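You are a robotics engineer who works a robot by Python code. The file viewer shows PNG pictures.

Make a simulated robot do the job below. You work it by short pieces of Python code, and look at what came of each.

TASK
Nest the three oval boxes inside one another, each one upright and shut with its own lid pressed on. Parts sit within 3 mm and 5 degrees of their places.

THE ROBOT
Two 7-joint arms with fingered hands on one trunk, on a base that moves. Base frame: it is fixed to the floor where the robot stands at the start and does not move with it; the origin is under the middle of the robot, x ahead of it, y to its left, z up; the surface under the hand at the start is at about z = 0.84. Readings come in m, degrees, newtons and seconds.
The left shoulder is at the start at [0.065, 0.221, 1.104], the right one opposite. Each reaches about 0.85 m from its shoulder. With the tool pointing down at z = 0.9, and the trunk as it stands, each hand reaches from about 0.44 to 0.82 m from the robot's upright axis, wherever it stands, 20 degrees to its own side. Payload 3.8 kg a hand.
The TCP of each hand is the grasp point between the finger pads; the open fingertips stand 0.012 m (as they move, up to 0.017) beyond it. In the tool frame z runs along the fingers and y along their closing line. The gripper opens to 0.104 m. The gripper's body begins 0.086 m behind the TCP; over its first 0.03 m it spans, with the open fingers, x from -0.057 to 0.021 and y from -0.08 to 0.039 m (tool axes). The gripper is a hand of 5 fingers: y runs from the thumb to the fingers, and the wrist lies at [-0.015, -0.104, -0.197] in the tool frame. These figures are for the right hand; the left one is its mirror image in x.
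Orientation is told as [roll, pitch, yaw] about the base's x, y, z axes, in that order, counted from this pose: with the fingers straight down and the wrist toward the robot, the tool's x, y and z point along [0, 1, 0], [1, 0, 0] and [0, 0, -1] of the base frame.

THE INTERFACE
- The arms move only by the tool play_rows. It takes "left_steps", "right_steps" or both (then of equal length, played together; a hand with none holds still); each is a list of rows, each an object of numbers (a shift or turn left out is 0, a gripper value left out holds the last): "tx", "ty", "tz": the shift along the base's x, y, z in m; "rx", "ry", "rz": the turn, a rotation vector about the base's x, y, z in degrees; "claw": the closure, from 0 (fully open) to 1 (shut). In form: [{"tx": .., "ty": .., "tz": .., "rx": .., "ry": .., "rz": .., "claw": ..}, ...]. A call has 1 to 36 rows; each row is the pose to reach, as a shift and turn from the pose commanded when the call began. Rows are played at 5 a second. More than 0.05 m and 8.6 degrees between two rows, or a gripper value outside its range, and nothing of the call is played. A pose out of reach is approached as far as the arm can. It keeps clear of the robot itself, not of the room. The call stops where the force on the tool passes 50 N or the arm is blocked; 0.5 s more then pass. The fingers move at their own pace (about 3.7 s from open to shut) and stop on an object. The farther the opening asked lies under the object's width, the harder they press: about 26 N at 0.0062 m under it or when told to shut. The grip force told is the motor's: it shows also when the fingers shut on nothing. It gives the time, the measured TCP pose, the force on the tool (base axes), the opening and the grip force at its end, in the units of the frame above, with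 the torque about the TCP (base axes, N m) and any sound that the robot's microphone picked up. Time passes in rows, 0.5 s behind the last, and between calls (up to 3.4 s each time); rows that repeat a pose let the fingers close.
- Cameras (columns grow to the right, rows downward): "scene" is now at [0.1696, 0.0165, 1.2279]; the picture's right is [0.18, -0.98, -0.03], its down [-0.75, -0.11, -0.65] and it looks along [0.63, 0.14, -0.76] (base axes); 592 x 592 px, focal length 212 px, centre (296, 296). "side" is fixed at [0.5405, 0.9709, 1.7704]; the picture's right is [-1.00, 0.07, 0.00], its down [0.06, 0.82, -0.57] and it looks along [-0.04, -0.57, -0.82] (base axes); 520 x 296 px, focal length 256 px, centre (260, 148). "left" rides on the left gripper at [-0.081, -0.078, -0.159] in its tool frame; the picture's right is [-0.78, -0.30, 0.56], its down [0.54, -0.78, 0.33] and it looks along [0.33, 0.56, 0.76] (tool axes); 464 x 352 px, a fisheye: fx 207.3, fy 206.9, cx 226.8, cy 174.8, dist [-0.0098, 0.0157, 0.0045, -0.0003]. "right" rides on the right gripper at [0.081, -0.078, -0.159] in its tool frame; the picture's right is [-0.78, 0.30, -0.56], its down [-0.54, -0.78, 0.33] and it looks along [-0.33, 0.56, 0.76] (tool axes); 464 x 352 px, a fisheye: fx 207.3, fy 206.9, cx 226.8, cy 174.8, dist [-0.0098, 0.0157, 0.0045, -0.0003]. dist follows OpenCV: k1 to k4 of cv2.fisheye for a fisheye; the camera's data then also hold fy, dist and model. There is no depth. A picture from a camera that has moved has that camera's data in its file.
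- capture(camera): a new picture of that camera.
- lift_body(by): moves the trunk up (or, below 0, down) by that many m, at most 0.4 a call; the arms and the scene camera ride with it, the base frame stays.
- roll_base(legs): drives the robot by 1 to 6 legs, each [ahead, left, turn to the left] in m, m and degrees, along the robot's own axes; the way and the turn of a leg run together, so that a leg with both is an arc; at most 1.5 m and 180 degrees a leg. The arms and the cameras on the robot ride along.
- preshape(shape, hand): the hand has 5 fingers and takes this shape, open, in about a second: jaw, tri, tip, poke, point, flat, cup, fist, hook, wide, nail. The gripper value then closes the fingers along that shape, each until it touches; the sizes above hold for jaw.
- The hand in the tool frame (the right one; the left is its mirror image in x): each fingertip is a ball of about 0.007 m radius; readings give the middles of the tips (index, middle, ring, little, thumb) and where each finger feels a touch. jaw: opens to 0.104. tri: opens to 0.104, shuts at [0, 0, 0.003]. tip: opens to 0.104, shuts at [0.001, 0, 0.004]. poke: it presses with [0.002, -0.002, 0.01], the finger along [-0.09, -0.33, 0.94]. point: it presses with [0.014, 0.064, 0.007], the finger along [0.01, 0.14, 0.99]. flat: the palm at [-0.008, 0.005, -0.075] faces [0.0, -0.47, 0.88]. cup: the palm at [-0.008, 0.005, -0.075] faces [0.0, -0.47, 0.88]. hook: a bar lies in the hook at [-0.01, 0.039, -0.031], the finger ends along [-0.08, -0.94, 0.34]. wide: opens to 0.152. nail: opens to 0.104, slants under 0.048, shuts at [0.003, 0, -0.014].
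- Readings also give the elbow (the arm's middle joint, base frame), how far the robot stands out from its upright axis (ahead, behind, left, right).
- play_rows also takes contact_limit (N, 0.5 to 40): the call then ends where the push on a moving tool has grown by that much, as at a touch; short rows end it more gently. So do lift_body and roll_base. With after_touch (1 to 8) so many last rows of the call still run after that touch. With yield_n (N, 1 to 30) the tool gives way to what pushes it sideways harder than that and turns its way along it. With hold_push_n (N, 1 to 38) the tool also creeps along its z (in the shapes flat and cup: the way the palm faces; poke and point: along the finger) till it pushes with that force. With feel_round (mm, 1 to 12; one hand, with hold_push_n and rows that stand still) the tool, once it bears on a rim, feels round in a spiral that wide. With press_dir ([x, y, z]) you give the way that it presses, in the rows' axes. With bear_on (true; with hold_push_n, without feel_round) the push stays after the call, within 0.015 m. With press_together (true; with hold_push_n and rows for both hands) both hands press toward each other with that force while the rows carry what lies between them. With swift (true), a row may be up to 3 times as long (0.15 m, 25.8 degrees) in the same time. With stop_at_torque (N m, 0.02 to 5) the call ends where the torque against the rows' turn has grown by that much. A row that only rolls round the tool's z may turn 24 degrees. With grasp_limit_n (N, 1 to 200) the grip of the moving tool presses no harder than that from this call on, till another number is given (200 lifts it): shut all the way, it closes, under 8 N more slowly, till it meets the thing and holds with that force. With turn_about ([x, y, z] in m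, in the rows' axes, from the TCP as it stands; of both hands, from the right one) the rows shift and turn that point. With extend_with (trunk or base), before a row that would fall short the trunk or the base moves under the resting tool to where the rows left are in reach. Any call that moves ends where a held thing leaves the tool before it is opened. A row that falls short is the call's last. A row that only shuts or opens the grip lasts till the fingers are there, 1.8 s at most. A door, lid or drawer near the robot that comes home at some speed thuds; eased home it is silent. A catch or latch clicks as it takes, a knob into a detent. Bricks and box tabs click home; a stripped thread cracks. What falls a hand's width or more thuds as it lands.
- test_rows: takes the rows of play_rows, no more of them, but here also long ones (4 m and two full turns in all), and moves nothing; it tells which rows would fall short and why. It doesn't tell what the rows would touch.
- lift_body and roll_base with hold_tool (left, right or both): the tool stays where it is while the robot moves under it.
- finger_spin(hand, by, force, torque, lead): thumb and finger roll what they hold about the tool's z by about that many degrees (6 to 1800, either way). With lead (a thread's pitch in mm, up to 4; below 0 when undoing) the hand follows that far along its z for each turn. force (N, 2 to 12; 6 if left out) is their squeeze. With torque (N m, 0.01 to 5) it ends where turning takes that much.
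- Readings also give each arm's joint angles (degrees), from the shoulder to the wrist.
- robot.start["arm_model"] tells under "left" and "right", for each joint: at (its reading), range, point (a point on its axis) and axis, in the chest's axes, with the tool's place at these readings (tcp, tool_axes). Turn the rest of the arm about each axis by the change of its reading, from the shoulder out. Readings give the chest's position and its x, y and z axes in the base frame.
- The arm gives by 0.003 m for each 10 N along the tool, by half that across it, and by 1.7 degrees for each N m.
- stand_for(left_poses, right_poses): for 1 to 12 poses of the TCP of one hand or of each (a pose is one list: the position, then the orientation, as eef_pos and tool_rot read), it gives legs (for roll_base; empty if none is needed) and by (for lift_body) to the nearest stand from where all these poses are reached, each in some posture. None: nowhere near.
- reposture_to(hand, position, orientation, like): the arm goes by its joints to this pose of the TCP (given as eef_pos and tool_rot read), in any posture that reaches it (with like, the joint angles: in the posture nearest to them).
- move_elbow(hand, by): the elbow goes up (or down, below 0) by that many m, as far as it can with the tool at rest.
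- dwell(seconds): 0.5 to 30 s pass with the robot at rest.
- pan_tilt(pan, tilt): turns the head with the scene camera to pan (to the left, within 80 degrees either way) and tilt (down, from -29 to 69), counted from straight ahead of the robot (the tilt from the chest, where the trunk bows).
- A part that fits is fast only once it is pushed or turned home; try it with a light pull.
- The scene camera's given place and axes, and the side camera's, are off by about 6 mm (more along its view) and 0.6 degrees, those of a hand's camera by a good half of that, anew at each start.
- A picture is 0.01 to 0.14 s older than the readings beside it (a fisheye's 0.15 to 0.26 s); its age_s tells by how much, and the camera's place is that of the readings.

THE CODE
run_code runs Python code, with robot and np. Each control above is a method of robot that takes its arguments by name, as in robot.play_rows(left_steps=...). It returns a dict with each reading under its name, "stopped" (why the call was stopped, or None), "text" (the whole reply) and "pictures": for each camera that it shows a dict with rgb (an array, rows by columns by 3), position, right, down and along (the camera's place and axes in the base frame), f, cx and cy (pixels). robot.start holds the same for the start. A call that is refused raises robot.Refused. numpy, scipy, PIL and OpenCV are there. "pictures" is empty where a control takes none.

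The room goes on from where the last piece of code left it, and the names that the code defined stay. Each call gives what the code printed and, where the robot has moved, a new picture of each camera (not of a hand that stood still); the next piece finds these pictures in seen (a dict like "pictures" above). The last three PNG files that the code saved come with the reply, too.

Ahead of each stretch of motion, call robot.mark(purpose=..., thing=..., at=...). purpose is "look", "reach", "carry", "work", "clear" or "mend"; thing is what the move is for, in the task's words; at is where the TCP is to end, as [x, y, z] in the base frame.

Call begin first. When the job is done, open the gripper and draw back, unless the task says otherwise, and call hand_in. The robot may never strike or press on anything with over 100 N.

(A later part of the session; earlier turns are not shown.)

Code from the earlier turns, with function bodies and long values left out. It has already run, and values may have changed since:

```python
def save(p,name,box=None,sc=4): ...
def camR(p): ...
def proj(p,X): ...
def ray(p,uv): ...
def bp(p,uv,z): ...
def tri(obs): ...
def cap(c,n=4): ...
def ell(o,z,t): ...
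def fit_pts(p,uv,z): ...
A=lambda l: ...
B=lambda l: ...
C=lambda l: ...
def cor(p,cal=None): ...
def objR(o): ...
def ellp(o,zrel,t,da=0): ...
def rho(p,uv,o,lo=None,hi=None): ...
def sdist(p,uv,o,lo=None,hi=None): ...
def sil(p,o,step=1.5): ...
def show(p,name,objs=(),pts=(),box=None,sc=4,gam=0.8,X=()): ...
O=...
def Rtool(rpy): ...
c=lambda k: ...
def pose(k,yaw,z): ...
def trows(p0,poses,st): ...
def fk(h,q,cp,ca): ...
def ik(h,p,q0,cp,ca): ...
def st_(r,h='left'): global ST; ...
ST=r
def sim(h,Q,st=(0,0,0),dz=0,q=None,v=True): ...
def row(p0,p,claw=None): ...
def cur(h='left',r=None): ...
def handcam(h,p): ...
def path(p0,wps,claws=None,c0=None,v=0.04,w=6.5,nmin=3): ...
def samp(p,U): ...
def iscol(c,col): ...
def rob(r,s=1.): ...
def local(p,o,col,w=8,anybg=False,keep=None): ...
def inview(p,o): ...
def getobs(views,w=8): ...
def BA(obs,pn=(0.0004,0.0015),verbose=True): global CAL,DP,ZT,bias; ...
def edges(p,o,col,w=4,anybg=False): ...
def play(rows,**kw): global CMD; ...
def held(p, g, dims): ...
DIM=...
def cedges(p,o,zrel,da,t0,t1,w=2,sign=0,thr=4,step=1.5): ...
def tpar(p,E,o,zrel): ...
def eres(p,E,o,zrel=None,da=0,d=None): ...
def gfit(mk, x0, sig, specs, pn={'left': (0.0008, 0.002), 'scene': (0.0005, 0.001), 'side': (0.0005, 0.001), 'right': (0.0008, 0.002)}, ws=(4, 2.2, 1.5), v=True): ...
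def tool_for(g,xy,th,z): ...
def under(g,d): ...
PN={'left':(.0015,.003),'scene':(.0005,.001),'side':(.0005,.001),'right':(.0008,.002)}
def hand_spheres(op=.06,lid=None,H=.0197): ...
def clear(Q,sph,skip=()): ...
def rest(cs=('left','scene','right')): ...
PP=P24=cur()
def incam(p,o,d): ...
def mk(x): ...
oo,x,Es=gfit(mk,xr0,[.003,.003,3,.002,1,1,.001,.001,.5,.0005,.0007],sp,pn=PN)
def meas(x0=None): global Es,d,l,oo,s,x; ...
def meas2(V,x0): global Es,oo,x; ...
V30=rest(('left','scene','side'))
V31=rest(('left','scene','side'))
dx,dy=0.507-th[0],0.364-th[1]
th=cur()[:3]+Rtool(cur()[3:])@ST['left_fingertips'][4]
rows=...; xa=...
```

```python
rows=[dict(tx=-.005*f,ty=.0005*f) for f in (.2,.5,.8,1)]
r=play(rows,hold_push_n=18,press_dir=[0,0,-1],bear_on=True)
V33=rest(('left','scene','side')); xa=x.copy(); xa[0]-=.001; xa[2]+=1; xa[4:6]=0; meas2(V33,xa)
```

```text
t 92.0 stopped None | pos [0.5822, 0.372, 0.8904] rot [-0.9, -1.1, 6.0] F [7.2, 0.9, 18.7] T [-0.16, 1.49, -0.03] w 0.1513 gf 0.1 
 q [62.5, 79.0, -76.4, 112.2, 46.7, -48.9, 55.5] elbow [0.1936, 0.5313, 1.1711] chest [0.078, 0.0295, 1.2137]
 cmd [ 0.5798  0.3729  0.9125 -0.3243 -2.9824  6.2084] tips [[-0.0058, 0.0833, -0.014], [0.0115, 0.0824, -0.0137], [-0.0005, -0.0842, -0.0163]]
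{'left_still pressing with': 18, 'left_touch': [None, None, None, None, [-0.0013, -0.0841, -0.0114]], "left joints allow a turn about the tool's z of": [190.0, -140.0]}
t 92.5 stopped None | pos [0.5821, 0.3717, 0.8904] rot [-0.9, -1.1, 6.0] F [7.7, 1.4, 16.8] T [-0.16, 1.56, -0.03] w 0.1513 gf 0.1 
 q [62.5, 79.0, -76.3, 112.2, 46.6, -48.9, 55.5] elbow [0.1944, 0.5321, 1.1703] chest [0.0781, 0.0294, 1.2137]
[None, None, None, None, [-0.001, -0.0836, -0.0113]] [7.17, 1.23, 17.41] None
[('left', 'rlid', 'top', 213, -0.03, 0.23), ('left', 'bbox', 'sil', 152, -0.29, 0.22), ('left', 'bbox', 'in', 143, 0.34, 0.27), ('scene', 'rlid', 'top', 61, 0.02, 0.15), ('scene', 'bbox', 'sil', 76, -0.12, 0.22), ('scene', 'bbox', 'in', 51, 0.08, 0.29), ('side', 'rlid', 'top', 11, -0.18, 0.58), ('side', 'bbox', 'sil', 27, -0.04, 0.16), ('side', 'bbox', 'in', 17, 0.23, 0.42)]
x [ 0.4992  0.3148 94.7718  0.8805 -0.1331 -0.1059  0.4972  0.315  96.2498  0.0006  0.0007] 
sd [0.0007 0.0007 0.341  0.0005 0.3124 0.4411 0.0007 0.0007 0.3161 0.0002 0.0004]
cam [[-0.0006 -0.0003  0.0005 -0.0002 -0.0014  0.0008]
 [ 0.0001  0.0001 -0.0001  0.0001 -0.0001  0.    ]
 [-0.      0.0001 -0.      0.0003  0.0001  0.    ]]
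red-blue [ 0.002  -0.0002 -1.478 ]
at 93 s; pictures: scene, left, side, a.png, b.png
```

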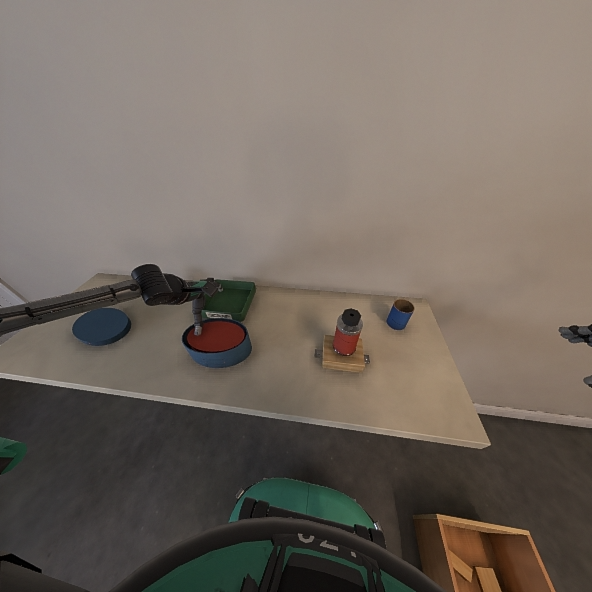

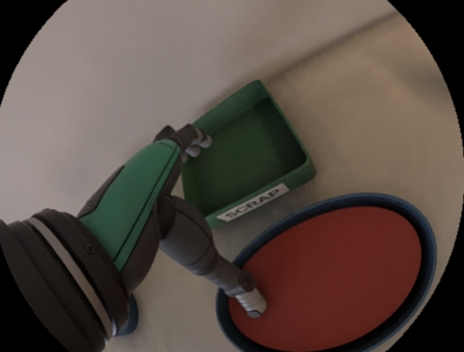

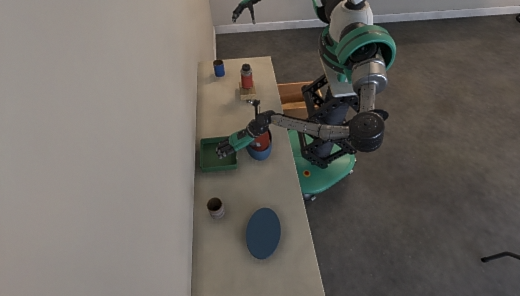

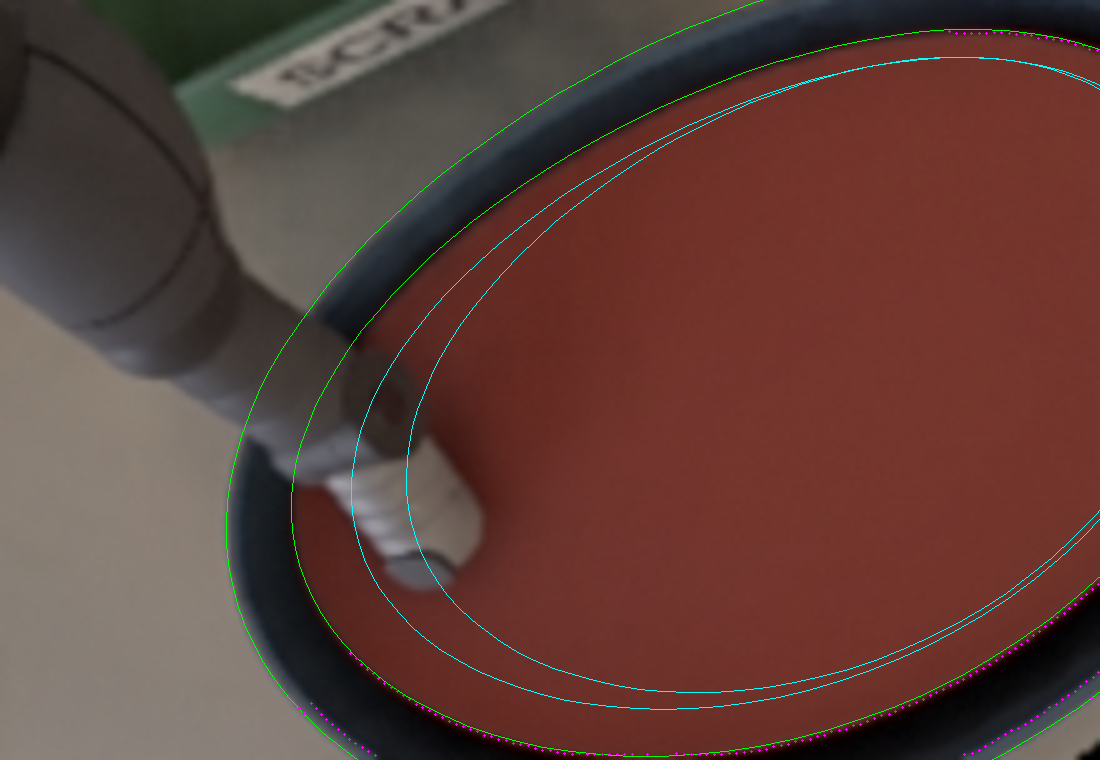

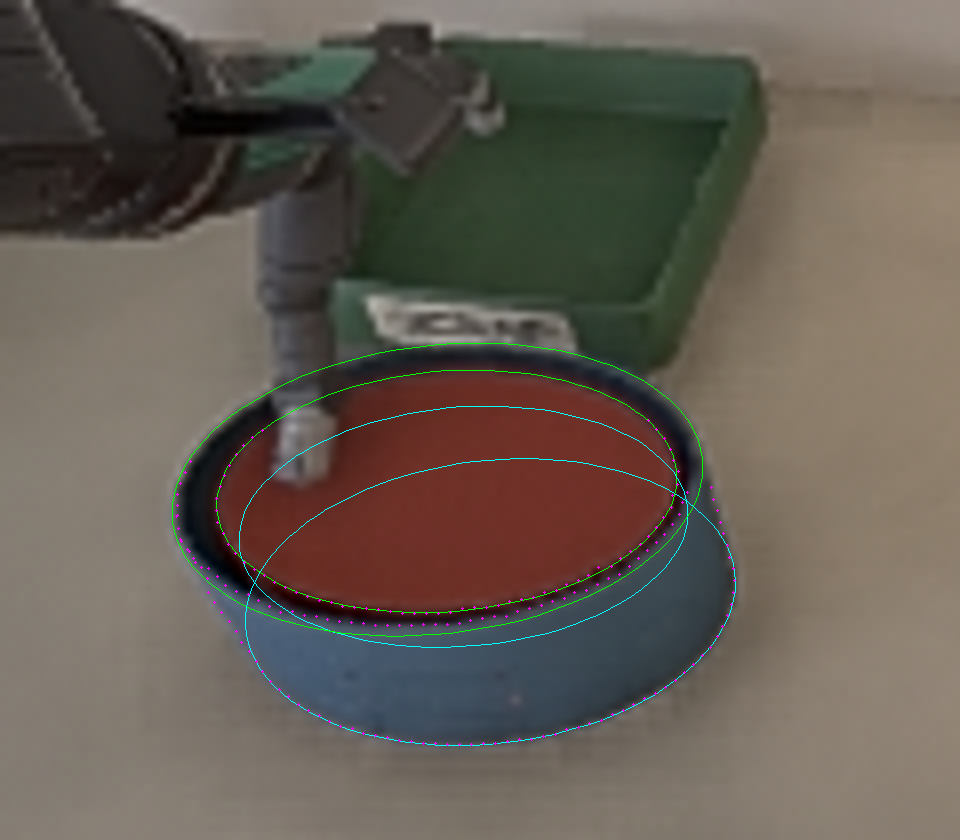

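```python
robot.mark(purpose='clear',thing='middle (red) box',at=[0.58,0.375,0.935])
r=play([dict(tz=.006),dict(tz=.014),dict(tz=.026,ry=1),dict(tz=.041,ry=2,ty=.001,rx=.3),dict(tz=.052,ry=3,ty=.003,rx=.5)])
V34=rest(('left','scene','side')); xa=x.copy(); xa[4:6]=0; meas2(V34,xa); BB=oo['bbox'].copy()
show(V34['left'],'a.png',[oo['rlid'],oo['bbox']],box=(200,170,450,352),sc=5)
```

```text
t 94.0 stopped None | pos [0.5794, 0.3766, 0.9328] rot [0.3, 0.2, 6.4] F [-0.1, 0.9, 1.2] T [-0.01, 0.01, -0.01] w 0.151 gf 0.0 
 q [65.7, 81.0, -72.7, 114.9, 52.9, -55.5, 50.9] elbow [0.1872, 0.536, 1.1836] chest [0.0801, 0.0298, 1.2129]
 cmd [ 0.5798  0.3759  0.9645  0.4969 -0.0539  6.1867] tips [[-0.0058, 0.0833, -0.014], [0.0115, 0.0824, -0.0137], [0.0, -0.0831, -0.0156]]
{"left joints allow a turn about the tool's z of": [190.0, -140.0]}
t 94.5 stopped None | pos [0.5796, 0.3766, 0.9328] rot [0.3, 0.2, 6.4] F [-0.7, -0.1, -0.3] T [-0.02, 0.02, 0.0] w 0.151 gf 0.1 
 q [65.7, 81.0, -72.7, 114.8, 52.9, -55.5, 50.9] elbow [0.1884, 0.5359, 1.1805] chest [0.0802, 0.0298, 1.2129]
None [-0.1, 0.24, 0.08] None
[('left', 'rlid', 'top', 171, -0.0, 0.1), ('left', 'bbox', 'sil', 210, -0.21, 0.12), ('left', 'bbox', 'in', 170, 0.32, 0.17), ('scene', 'rlid', 'top', 61, 0.02, 0.17), ('scene', 'bbox', 'sil', 75, -0.1, 0.21), ('scene', 'bbox', 'in', 51, 0.08, 0.33), ('side', 'rlid', 'top', 15, -0.13, 0.56), ('side', 'bbox', 'sil', 28, -0.04, 0.13), ('side', 'bbox', 'in', 17, 0.21, 0.42)]
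x [ 0.4988  0.3146 95.0676  0.8807 -0.0655 -0.055   0.4972  0.3149 96.0667  0.0005  0.0005] 
sd [0.0007 0.0007 0.3817 0.0005 0.3403 0.4515 0.0007 0.0007 0.2947 0.0002 0.0005]
cam [[-0.0013  0.0003 -0.0004  0.0007 -0.0006 -0.0001]
 [ 0.0001  0.0001 -0.      0.0001 -0.0002  0.    ]
 [-0.0001  0.0001 -0.      0.0004  0.0003  0.    ]]
red-blue [ 0.0016 -0.0004 -0.9991]
at 94 s; pictures: scene, left, side, b.png, a.png
```

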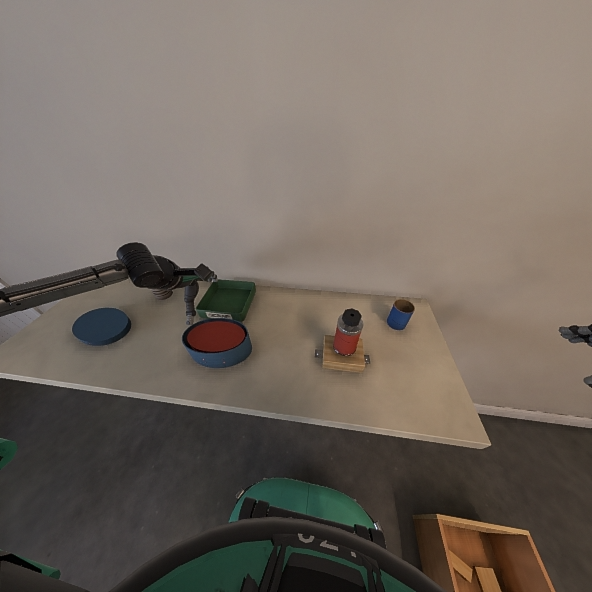

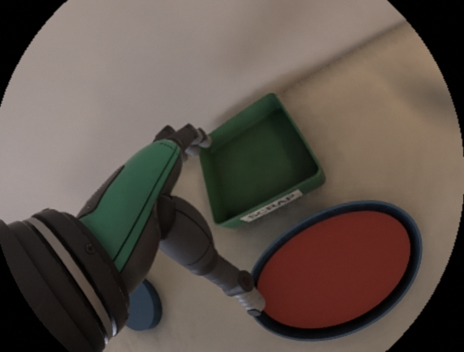

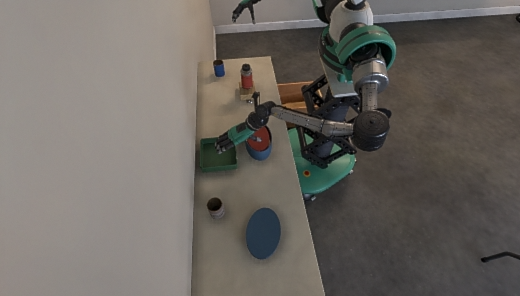

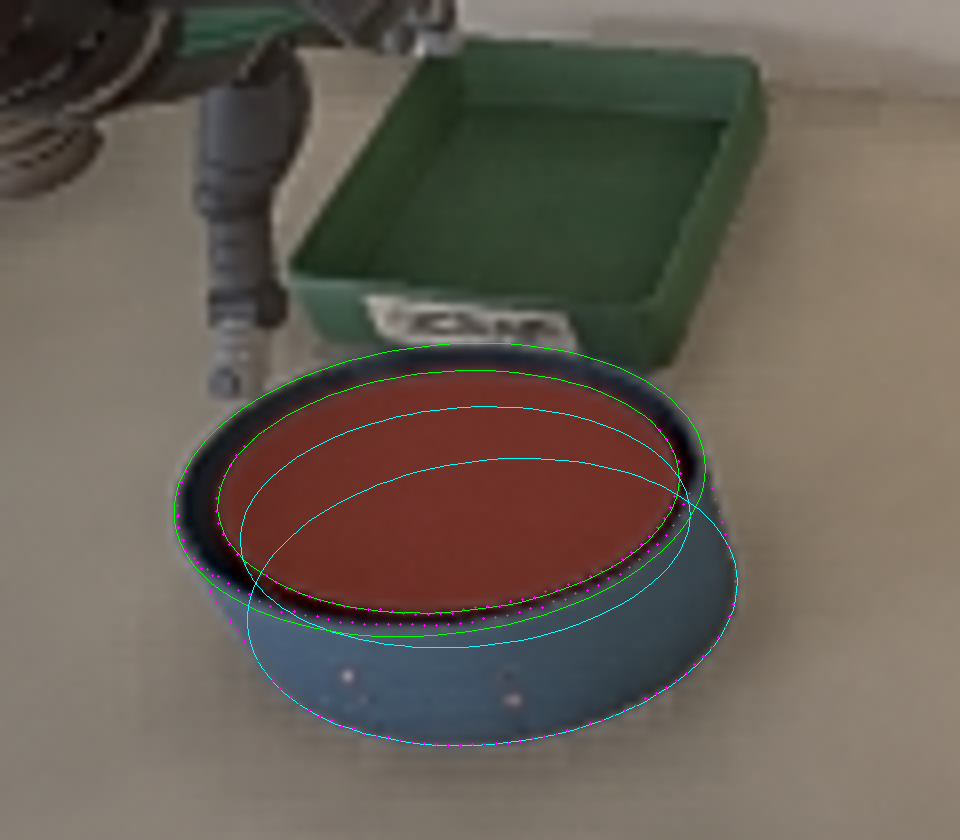

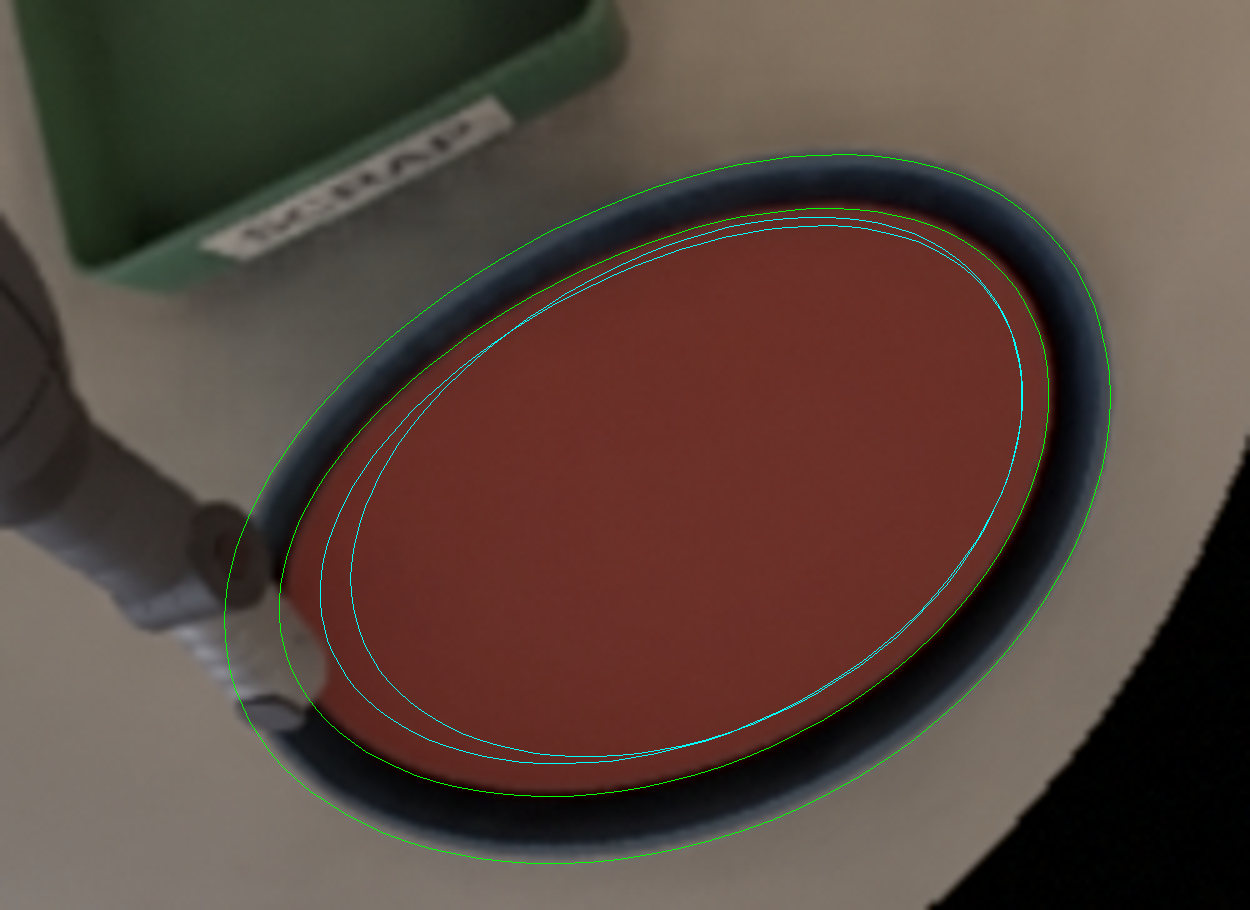

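```python
bl=O['blid']; CMD=cur()
T=np.array([bl[0]-.0005,bl[1],.885,0,0,bl[2]-90])
rows,Q=path(CMD,[[.54,.53,.95,0,0,-3],[.511,.685,.925,0,0,-12.3],T],claws=[.08,.16,.16],c0=0,v=.035)
print(Q); clear(Q,hand_spheres(.083)); t=robot.test_rows(left_steps=rows+[{**rows[-1],'tz':rows[-1]['tz']-.04}])['text']; print(t)
if t.startswith('every row'):
    robot.mark(purpose='reach',thing='lid of the large (blue) box',at=[float(bl[0]),float(bl[1]),0.848])
    rows,Q=path(CMD,[[.54,.53,.95,0,0,-3],[.511,.685,.925,0,0,-12.3],T],claws=[.07,.13,.13],c0=0,v=.035)
    r=play(rows); V35=rest(('left','scene','side')); P35=cur(); print(ST['left_fingertips'])
    FT=cur()[:3]+np.array(ST['left_fingertips'])@Rtool(cur()[3:]).T
    show(V35['left'],'a.png',[bl],box=(140,110,360,330),sc=5,X=FT)
    show(V35['side'],'b.png',[bl],box=(225,185,345,275),sc=10,X=FT)
    show(V35['scene'],'c.png',[bl],box=(0,250,160,370),sc=7,X=FT)
```

```text
[[  0.5796   0.3766   0.9328   0.3      0.2      6.4   ]
 [  0.5762   0.3882   0.9356   0.2658   0.1772   5.6797]
 [  0.5713   0.4054   0.9392   0.2161   0.1441   4.6184]
 [  0.5652   0.4273   0.9429   0.1562   0.1042   3.2698]
 [  0.5584   0.4531   0.9462   0.0938   0.0626   1.6878]
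 [  0.5511   0.4819   0.9486   0.0394   0.0263  -0.0739]
 [  0.5438   0.5129   0.9498   0.0053   0.0036  -1.9619]
 [  0.5366   0.546    0.9497   0.       0.      -3.9713]
 [  0.529    0.584    0.9471   0.       0.      -6.2702]
 [  0.5218   0.6221   0.9424   0.       0.      -8.5675]
 [  0.5159   0.6546   0.936    0.       0.     -10.5183]
 [  0.5121   0.6775   0.9288   0.       0.     -11.8717]
 [  0.5103   0.69     0.9204   0.       0.     -12.5844]
 [  0.5092   0.698    0.9071   0.       0.     -13.0358]
 [  0.5087   0.7024   0.8941   0.       0.     -13.2793]
 [  0.5086   0.7042   0.885    0.       0.     -13.3667]]
cup2 (0.0319, 'fing', [0.522, 0.622, 0.942])
tray (0.0315, 'fing', [0.58, 0.377, 0.933])
bbox1 (0.025, 'thumb', [0.58, 0.377, 0.933])
bbox2 (0.0151, 'thumb', [0.58, 0.377, 0.933])
every row is in reach
left fingertips at the last pose, as now bent (base frame): [[0.587, 0.679, 0.859], [0.59, 0.696, 0.858], [0.594, 0.712, 0.862], [0.594, 0.731, 0.883], [0.426, 0.724, 0.86]]
t 97.8 stopped None | pos [0.5081, 0.704, 0.8846] rot [-0.1, -0.2, -13.4] F [-0.4, 0.1, 0.1] T [0.0, -0.04, 0.01] w 0.1327 gf 0.1 
 q [59.8, 84.0, -77.0, 50.9, 137.3, -50.7, -66.8] elbow [0.1697, 0.5381, 1.1861] chest [0.0801, 0.0299, 1.2129]
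 cmd [  0.5086   0.7042   0.885    0.       0.     -13.3667] tips [[-0.0062, 0.0724, -0.0066], [0.0105, 0.0727, -0.0053], [-0.0003, -0.0739, -0.0071]]
{"left joints allow a turn about the tool's z of": [20.0, -20.0]}
t 98.3 stopped None | pos [0.5081, 0.704, 0.8848] rot [-0.2, -0.1, -13.2] F [0.6, -0.1, -0.4] T [-0.01, -0.03, 0.02] w 0.1327 gf 0.1 
 q [59.8, 84.1, -77.0, 51.1, 137.2, -50.6, -66.7] elbow [0.1697, 0.5381, 1.1861] chest [0.0802, 0.0299, 1.2129]
None [0.25, 0.11, -0.06] None
[[-0.0062, 0.0724, -0.0066], [0.0105, 0.0727, -0.0053], [0.0266, 0.0737, -0.0097], [0.0439, 0.07, -0.0297], [-0.0003, -0.0739, -0.0071]]
at 98 s; pictures: scene, left, side, a.png, b.png, c.png
```

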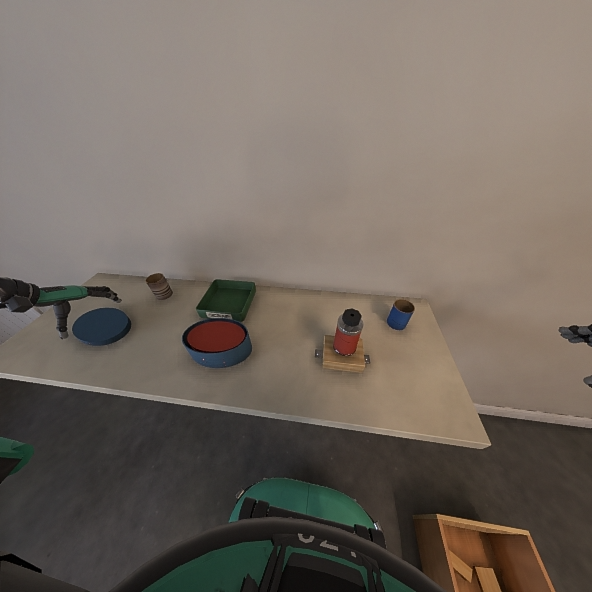

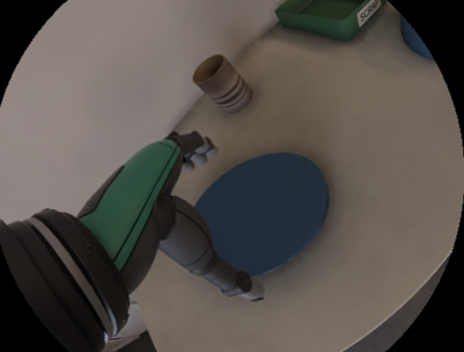

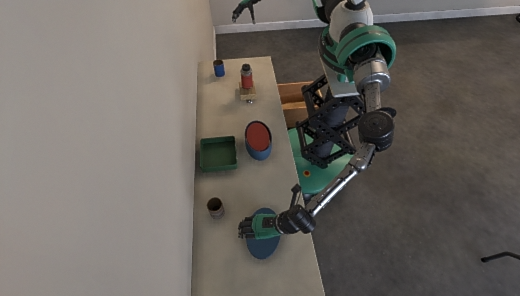

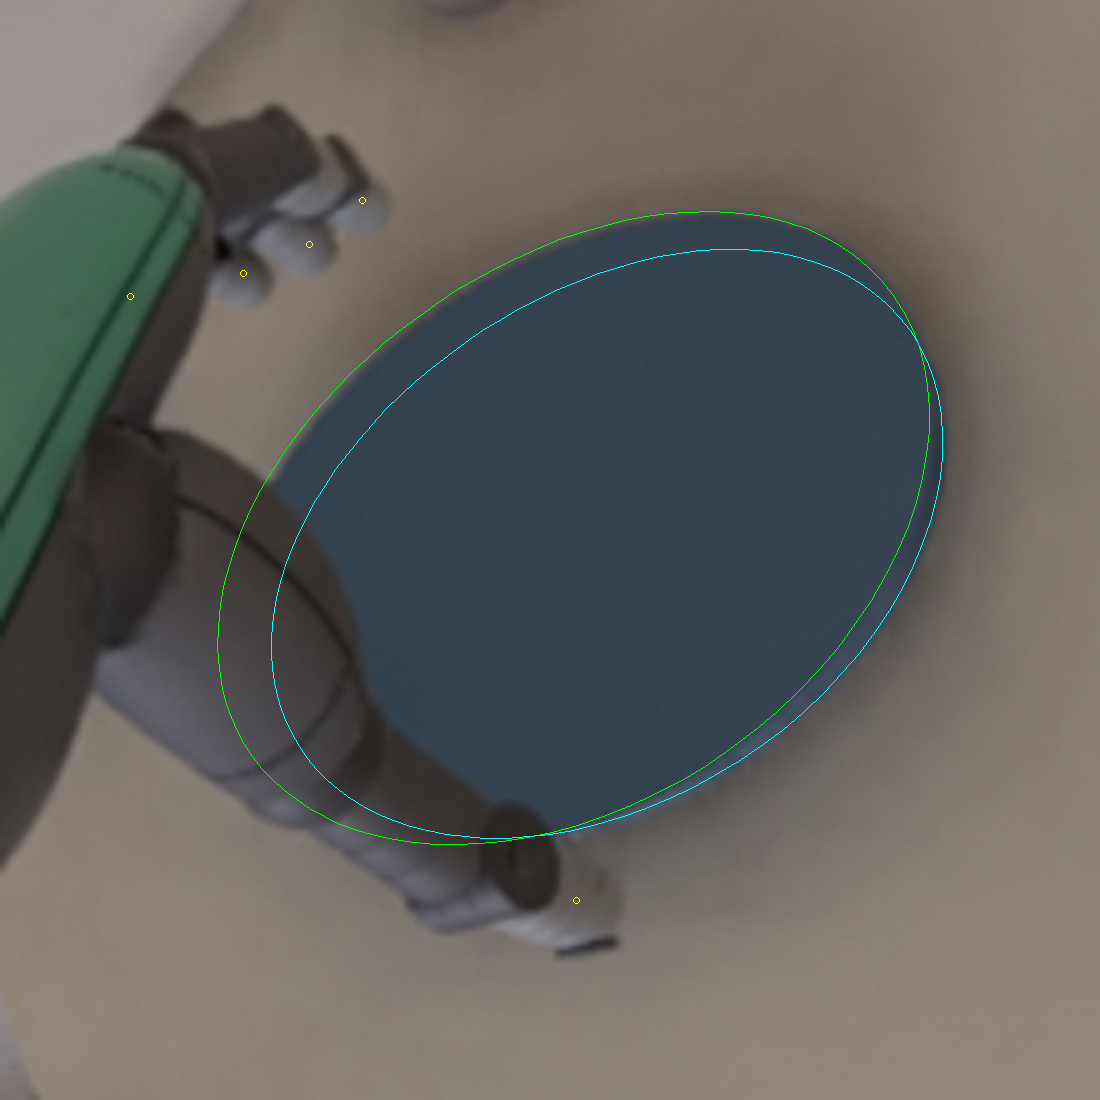

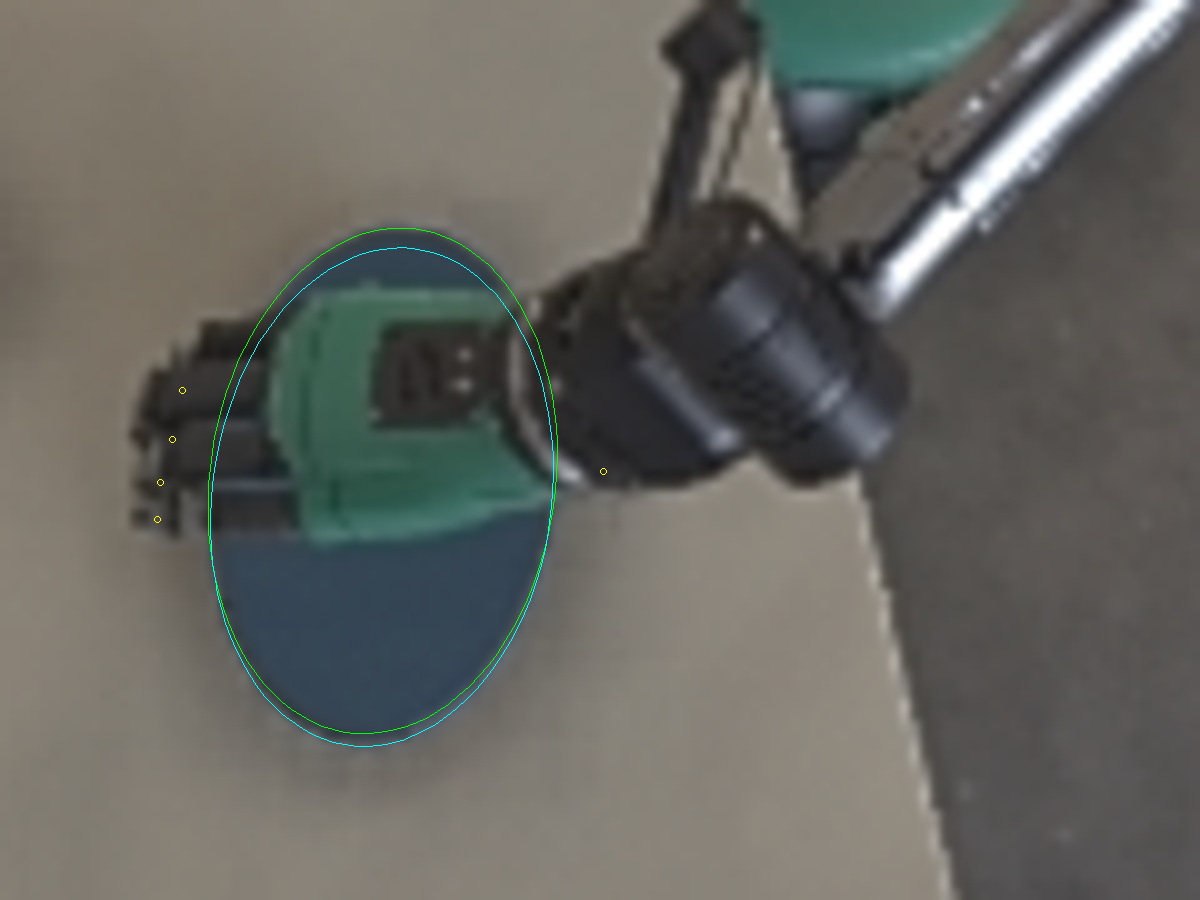

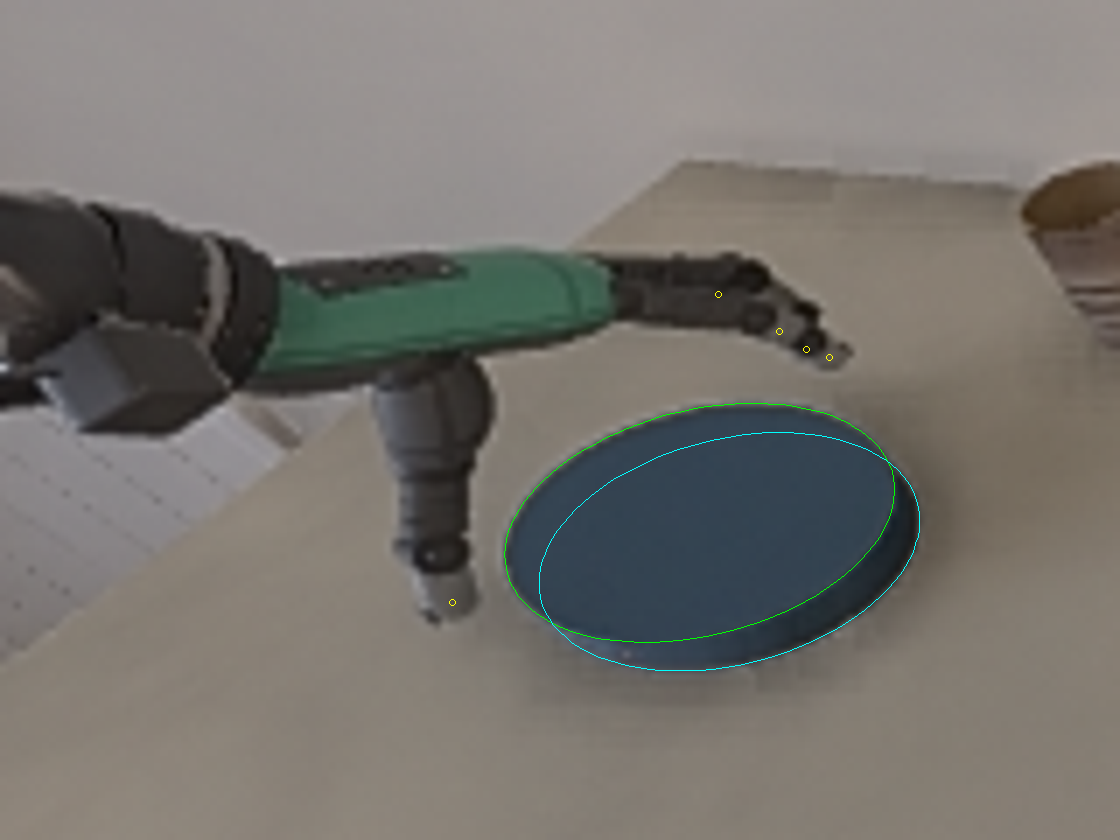

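```python
def onplane(p,uv,P_,xt):
    R=Rtool(P_[3:]); pc=cor(p); o=(pc['position']-P_[:3])@R; d=ray(pc,uv)[0]@R; return o+d*(xt-o[0])/d[0]
l,s=V35['left'],V35['scene']
Lu=lambda u,v:(140+u/5,110+v/5); Su=lambda u,v:(u/7,250+v/7)
print('thumb IP',onplane(l,Lu(521,857),P35,-.009),onplane(s,Su(441,552),P35,-.009),(tri([(cor(l),Lu(521,857)),(cor(s),Su(441,552))])[0]-P35[:3])@Rtool(P35[3:]))
print('thumb tip',onplane(l,Lu(579,902),P35,0),onplane(s,Su(450,600),P35,0))
print('thumb inner edge',onplane(l,Lu(560,833),P35,-.002),onplane(l,Lu(605,865),P35,-.002),onplane(s,Su(470,570),P35,-.003),onplane(s,Su(474,600),P35,-.003))
print('index DIP',onplane(s,Su(807,341),P35,-.013),'PIP',onplane(s,Su(757,322),P35,-.014),'tip',onplane(s,Su(829,357),P35,-.006))
E,o=local(l,bl,'b',3); print(o,bl)
```

```text
thumb IP [-0.009  -0.0663 -0.0346] [-0.009  -0.0652 -0.032 ] [-0.0068 -0.0655 -0.0307]
thumb tip [ 0.     -0.0742 -0.0059] [-0.     -0.0737 -0.0084]
thumb inner edge [-0.002  -0.0626 -0.008 ] [-0.002  -0.0695  0.0034] [-0.003  -0.0633 -0.0159] [-0.003  -0.0696 -0.0047]
index DIP [-0.013   0.0679 -0.0234] PIP [-0.014   0.0581 -0.0436] tip [-0.006   0.0725 -0.0069]
[ 0.5082  0.7038 77.1348  0.0883  0.0606  0.8398  0.0199] [ 0.5091  0.7042 76.6333  0.0883  0.0606  0.8404  0.0199]
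at 98 s; pictures: none, as the robot has not moved
```

```python
d_=dict(tx=-.0006,ty=-.0022,rz=.3)
rows=[{**{k:v*f for k,v in d_.items()},'tz':-.0362*f} for f in (.12,.34,.6,.83,.96,1)]
rows+=[{**rows[-1],'claw':c_} for c_ in (.16,.2,.25,.3)]
r=play(rows,grasp_limit_n=22); V36=rest(('left','scene','side')); P36=cur(); print(ST['left_fingertips'])
FT=cur()[:3]+np.array(ST['left_fingertips'])@Rtool(cur()[3:]).T
show(V36['left'],'a.png',[bl],box=(140,110,360,330),sc=5,X=FT)
show(V36['scene'],'c.png',[bl],box=(0,250,160,370),sc=7,X=FT)
```

```text
t 101.6 stopped None | pos [0.5064, 0.702, 0.8488] rot [-0.1, -0.2, -13.4] F [0.2, 0.6, 1.5] T [-0.03, -0.03, 0.0] w 0.1224 gf 22.4 
 q [55.3, 80.6, -77.1, 47.0, 142.5, -48.4, -71.8] elbow [0.1812, 0.5322, 1.167] chest [0.0801, 0.0297, 1.2129]
 cmd [  0.508    0.702    0.8488   0.       0.     -13.0667] tips [[-0.0061, 0.0676, -0.0029], [0.0111, 0.0666, -0.0021], [-0.0002, -0.063, -0.0025]]
{'left_mean force': [-0.38, 0.33, 1.04], 'left_touch': [[-0.006, 0.061, -0.0101], [0.0112, 0.0625, -0.0022], [0.026, 0.0601, -0.0051], None, [0.0005, -0.0583, -0.0074]], 'right_mean force': [-0.11, 0.07, -0.28], "left joints allow a turn about the tool's z of": [10.0, -20.0]}
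t 102.1 stopped None | pos [0.5064, 0.7019, 0.8488] rot [-0.1, -0.2, -13.4] F [1.8, 0.4, 1.9] T [0.0, 0.0, -0.06] w 0.1216 gf 22.5 
 q [55.3, 80.5, -77.1, 47.0, 142.5, -48.4, -71.8] elbow [0.1812, 0.5322, 1.167] chest [0.0801, 0.0297, 1.2129]
[[-0.0058, 0.0623, -0.0103], [0.0114, 0.062, -0.002], [0.0267, 0.0605, -0.0048], None, [-0.0003, -0.0573, -0.0081]] [0.6, 0.73, 2.29] None
[[-0.0061, 0.0676, -0.0029], [0.0111, 0.0666, -0.0021], [0.0283, 0.065, -0.0025], [0.0435, 0.0617, -0.0235], [0.0007, -0.0631, -0.0006]]
at 102 s; pictures: scene, left, side, a.png, c.png
```

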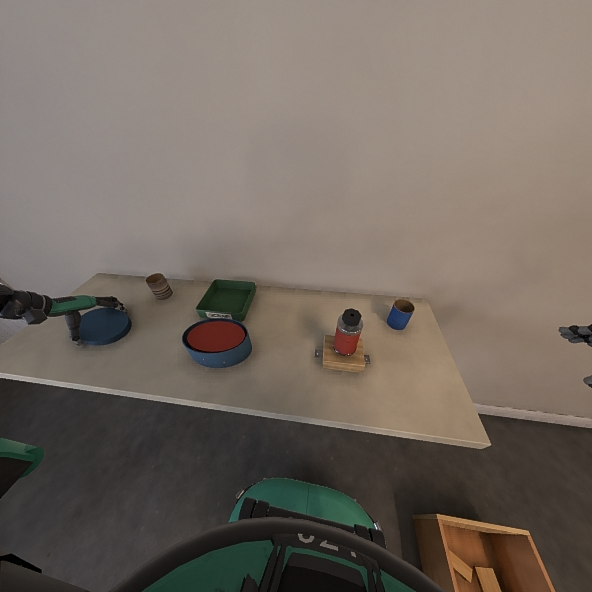

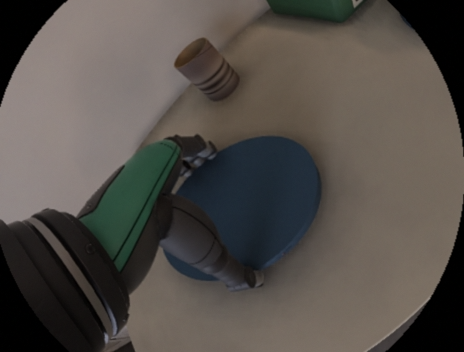

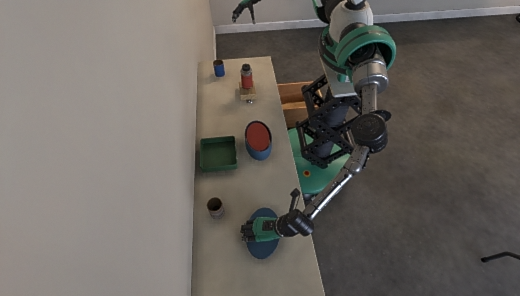

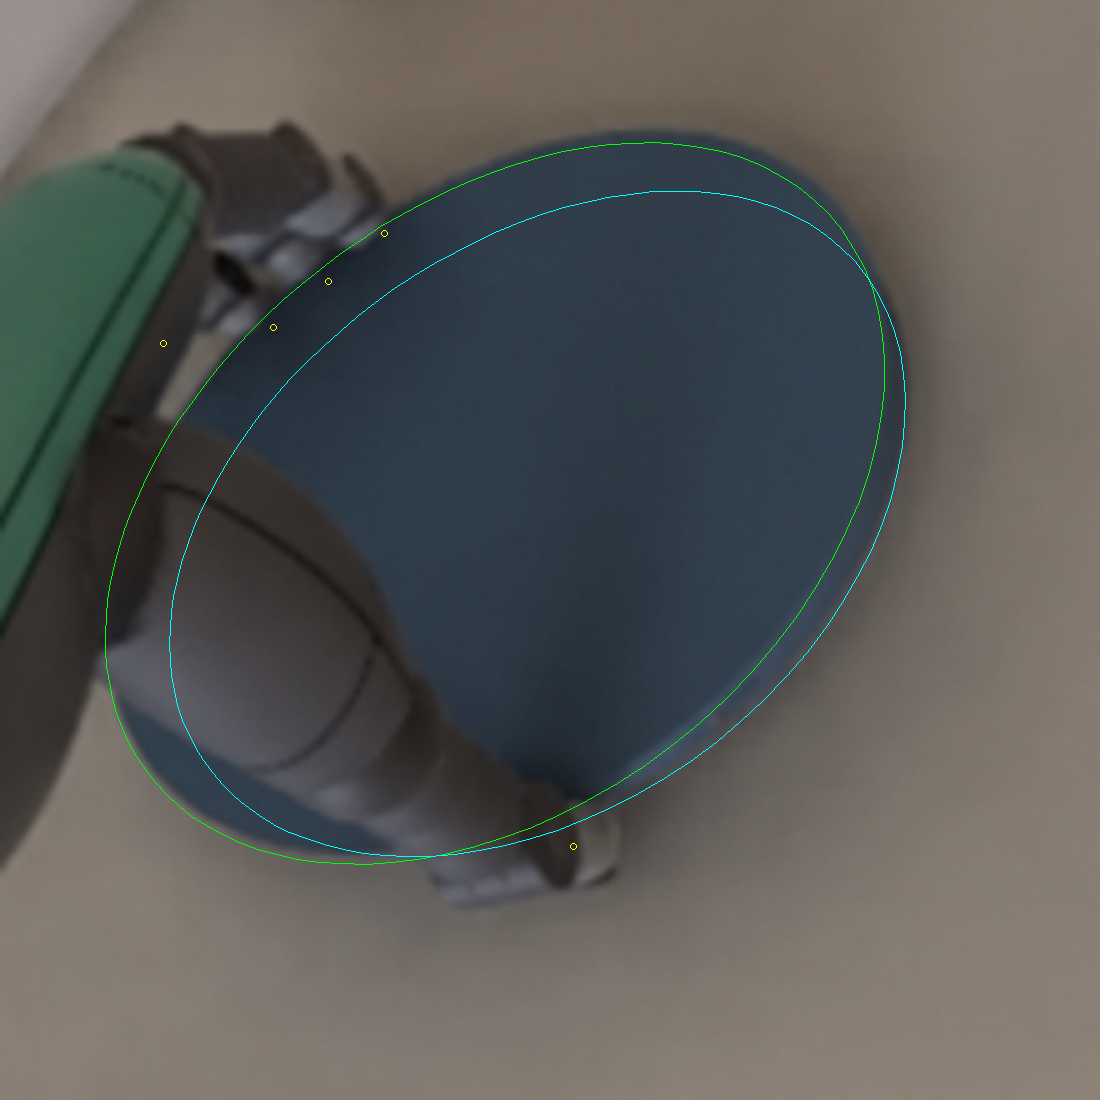

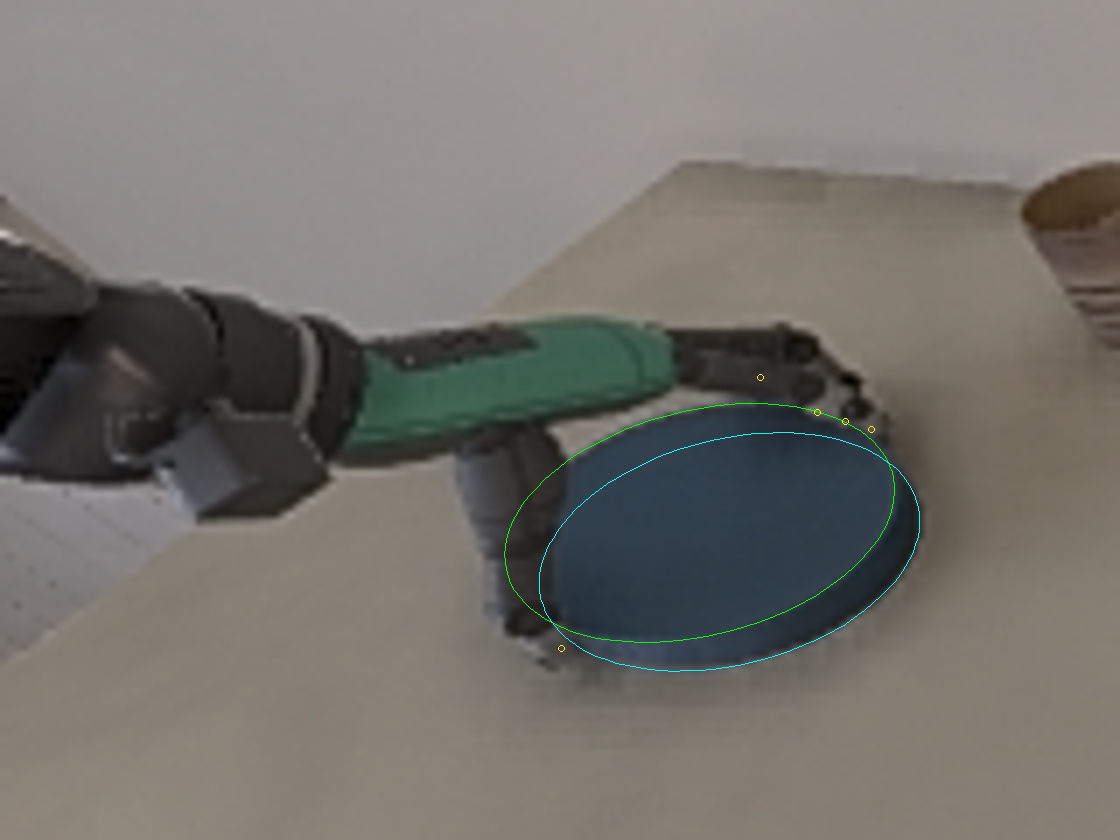

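```python
robot.mark(purpose='carry',thing='lid of the large (blue) box',at=[float(BB[0]),float(BB[1]),0.899])
r=play([dict(tz=z) for z in (.004,.011,.019,.026)])
V37=rest(('left','scene','side')); P37=cur()
G=np.array([.001,.0025,.0095,0,0,1.5])*[1,1,1,1,1,-1]
def mk(x): return {'blid':held(PP,x[:6],DIM['blid'])}
for V,PP in((V36,P36),(V37,P37)):
    sp=[(V['left'],'blid','silany',95,258,0),(V['left'],'blid','silany',5,55,0),(V['scene'],'blid','sil',100,240,0),(V['side'],'blid','sil',-60,70,0),(V['side'],'blid','sil',150,220,0)]
    oo,x,Es=gfit(mk,G,[.003,.003,.003,3,3,3],sp,pn=PN); print(oo)
show(V37['left'],'a.png',[oo['blid']],Es[:2],box=(140,110,360,330),sc=5)
```

```text
t 103.4 stopped None | pos [0.5071, 0.7025, 0.875] rot [-0.1, -0.1, -13.2] F [-0.1, -0.3, -0.8] T [-0.03, 0.0, 0.01] w 0.1214 gf 22.0 
 q [57.4, 83.7, -76.0, 51.1, 138.4, -49.4, -67.6] elbow [0.1719, 0.5373, 1.1822] chest [0.0802, 0.0299, 1.2129]
 cmd [  0.508    0.702    0.8748   0.       0.     -13.0667] tips [[-0.0061, 0.0676, -0.0029], [0.0099, 0.068, -0.0016], [0.0007, -0.0631, -0.0006]]
{'left_touch': [[-0.0062, 0.063, -0.0096], [0.011, 0.0627, -0.0015], [0.026, 0.0606, -0.0049], None, [-0.0002, -0.0578, -0.0075]], "left joints allow a turn about the tool's z of": [20.0, -20.0]}
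t 103.9 stopped None | pos [0.5069, 0.7027, 0.8749] rot [-0.1, -0.1, -13.2] F [0.5, -0.6, -0.6] T [0.01, -0.02, 0.02] w 0.1221 gf 22.0 
 q [57.4, 83.6, -76.0, 51.0, 138.5, -49.5, -67.7] elbow [0.1724, 0.5377, 1.1795] chest [0.0802, 0.0299, 1.2129]
[[-0.0066, 0.0619, -0.0102], [0.0097, 0.0621, -0.0018], [0.0259, 0.061, -0.005], None, [0.0002, -0.0579, -0.0084]] [0.03, -0.05, -0.42] None
[('left', 'blid', 'silany', 155, 0.01, 0.12), ('left', 'blid', 'silany', 33, -0.02, 0.07), ('scene', 'blid', 'sil', 43, -0.02, 0.11), ('side', 'blid', 'sil', 32, -0.07, 0.11), ('side', 'blid', 'sil', 14, -0.12, 0.1)]
x [ 0.0019  0.003   0.0078  0.088   0.3856 -0.6729] 
sd [0.0009 0.0008 0.0011 0.788  0.5228 0.5547]
cam [[-0.0003  0.0008  0.0003  0.0002  0.     -0.0002]
 [ 0.0001  0.      0.0001  0.     -0.0004  0.0001]
 [ 0.0001 -0.     -0.     -0.     -0.0002  0.0001]]
{'blid': array([ 0.5098,  0.703 , 77.2733,  0.0882,  0.0606,  0.841 ,  0.0197,  0.2519, -0.1729])}
[('left', 'blid', 'silany', 157, 0.0, 0.09), ('left', 'blid', 'silany', 33, 0.0, 0.06), ('scene', 'blid', 'sil', 45, -0.03, 0.11), ('side', 'blid', 'sil', 33, -0.09, 0.13), ('side', 'blid', 'sil', 15, -0.1, 0.11)]
x [ 0.0015  0.0027  0.009  -0.1253  0.8469  0.1277] 
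sd [0.0009 0.0008 0.0011 0.7825 0.5052 0.5376]
cam [[ 0.0001  0.0001  0.0004 -0.0001 -0.     -0.0002]
 [ 0.0001 -0.      0.     -0.     -0.0003 -0.    ]
 [ 0.0001  0.     -0.      0.0001 -0.0003  0.0001]]
{'blid': array([ 0.5099,  0.7036, 76.6731,  0.0882,  0.0606,  0.8659,  0.0197,  0.6754, -0.3907])}
at 104 s; pictures: scene, left, side, a.png
```

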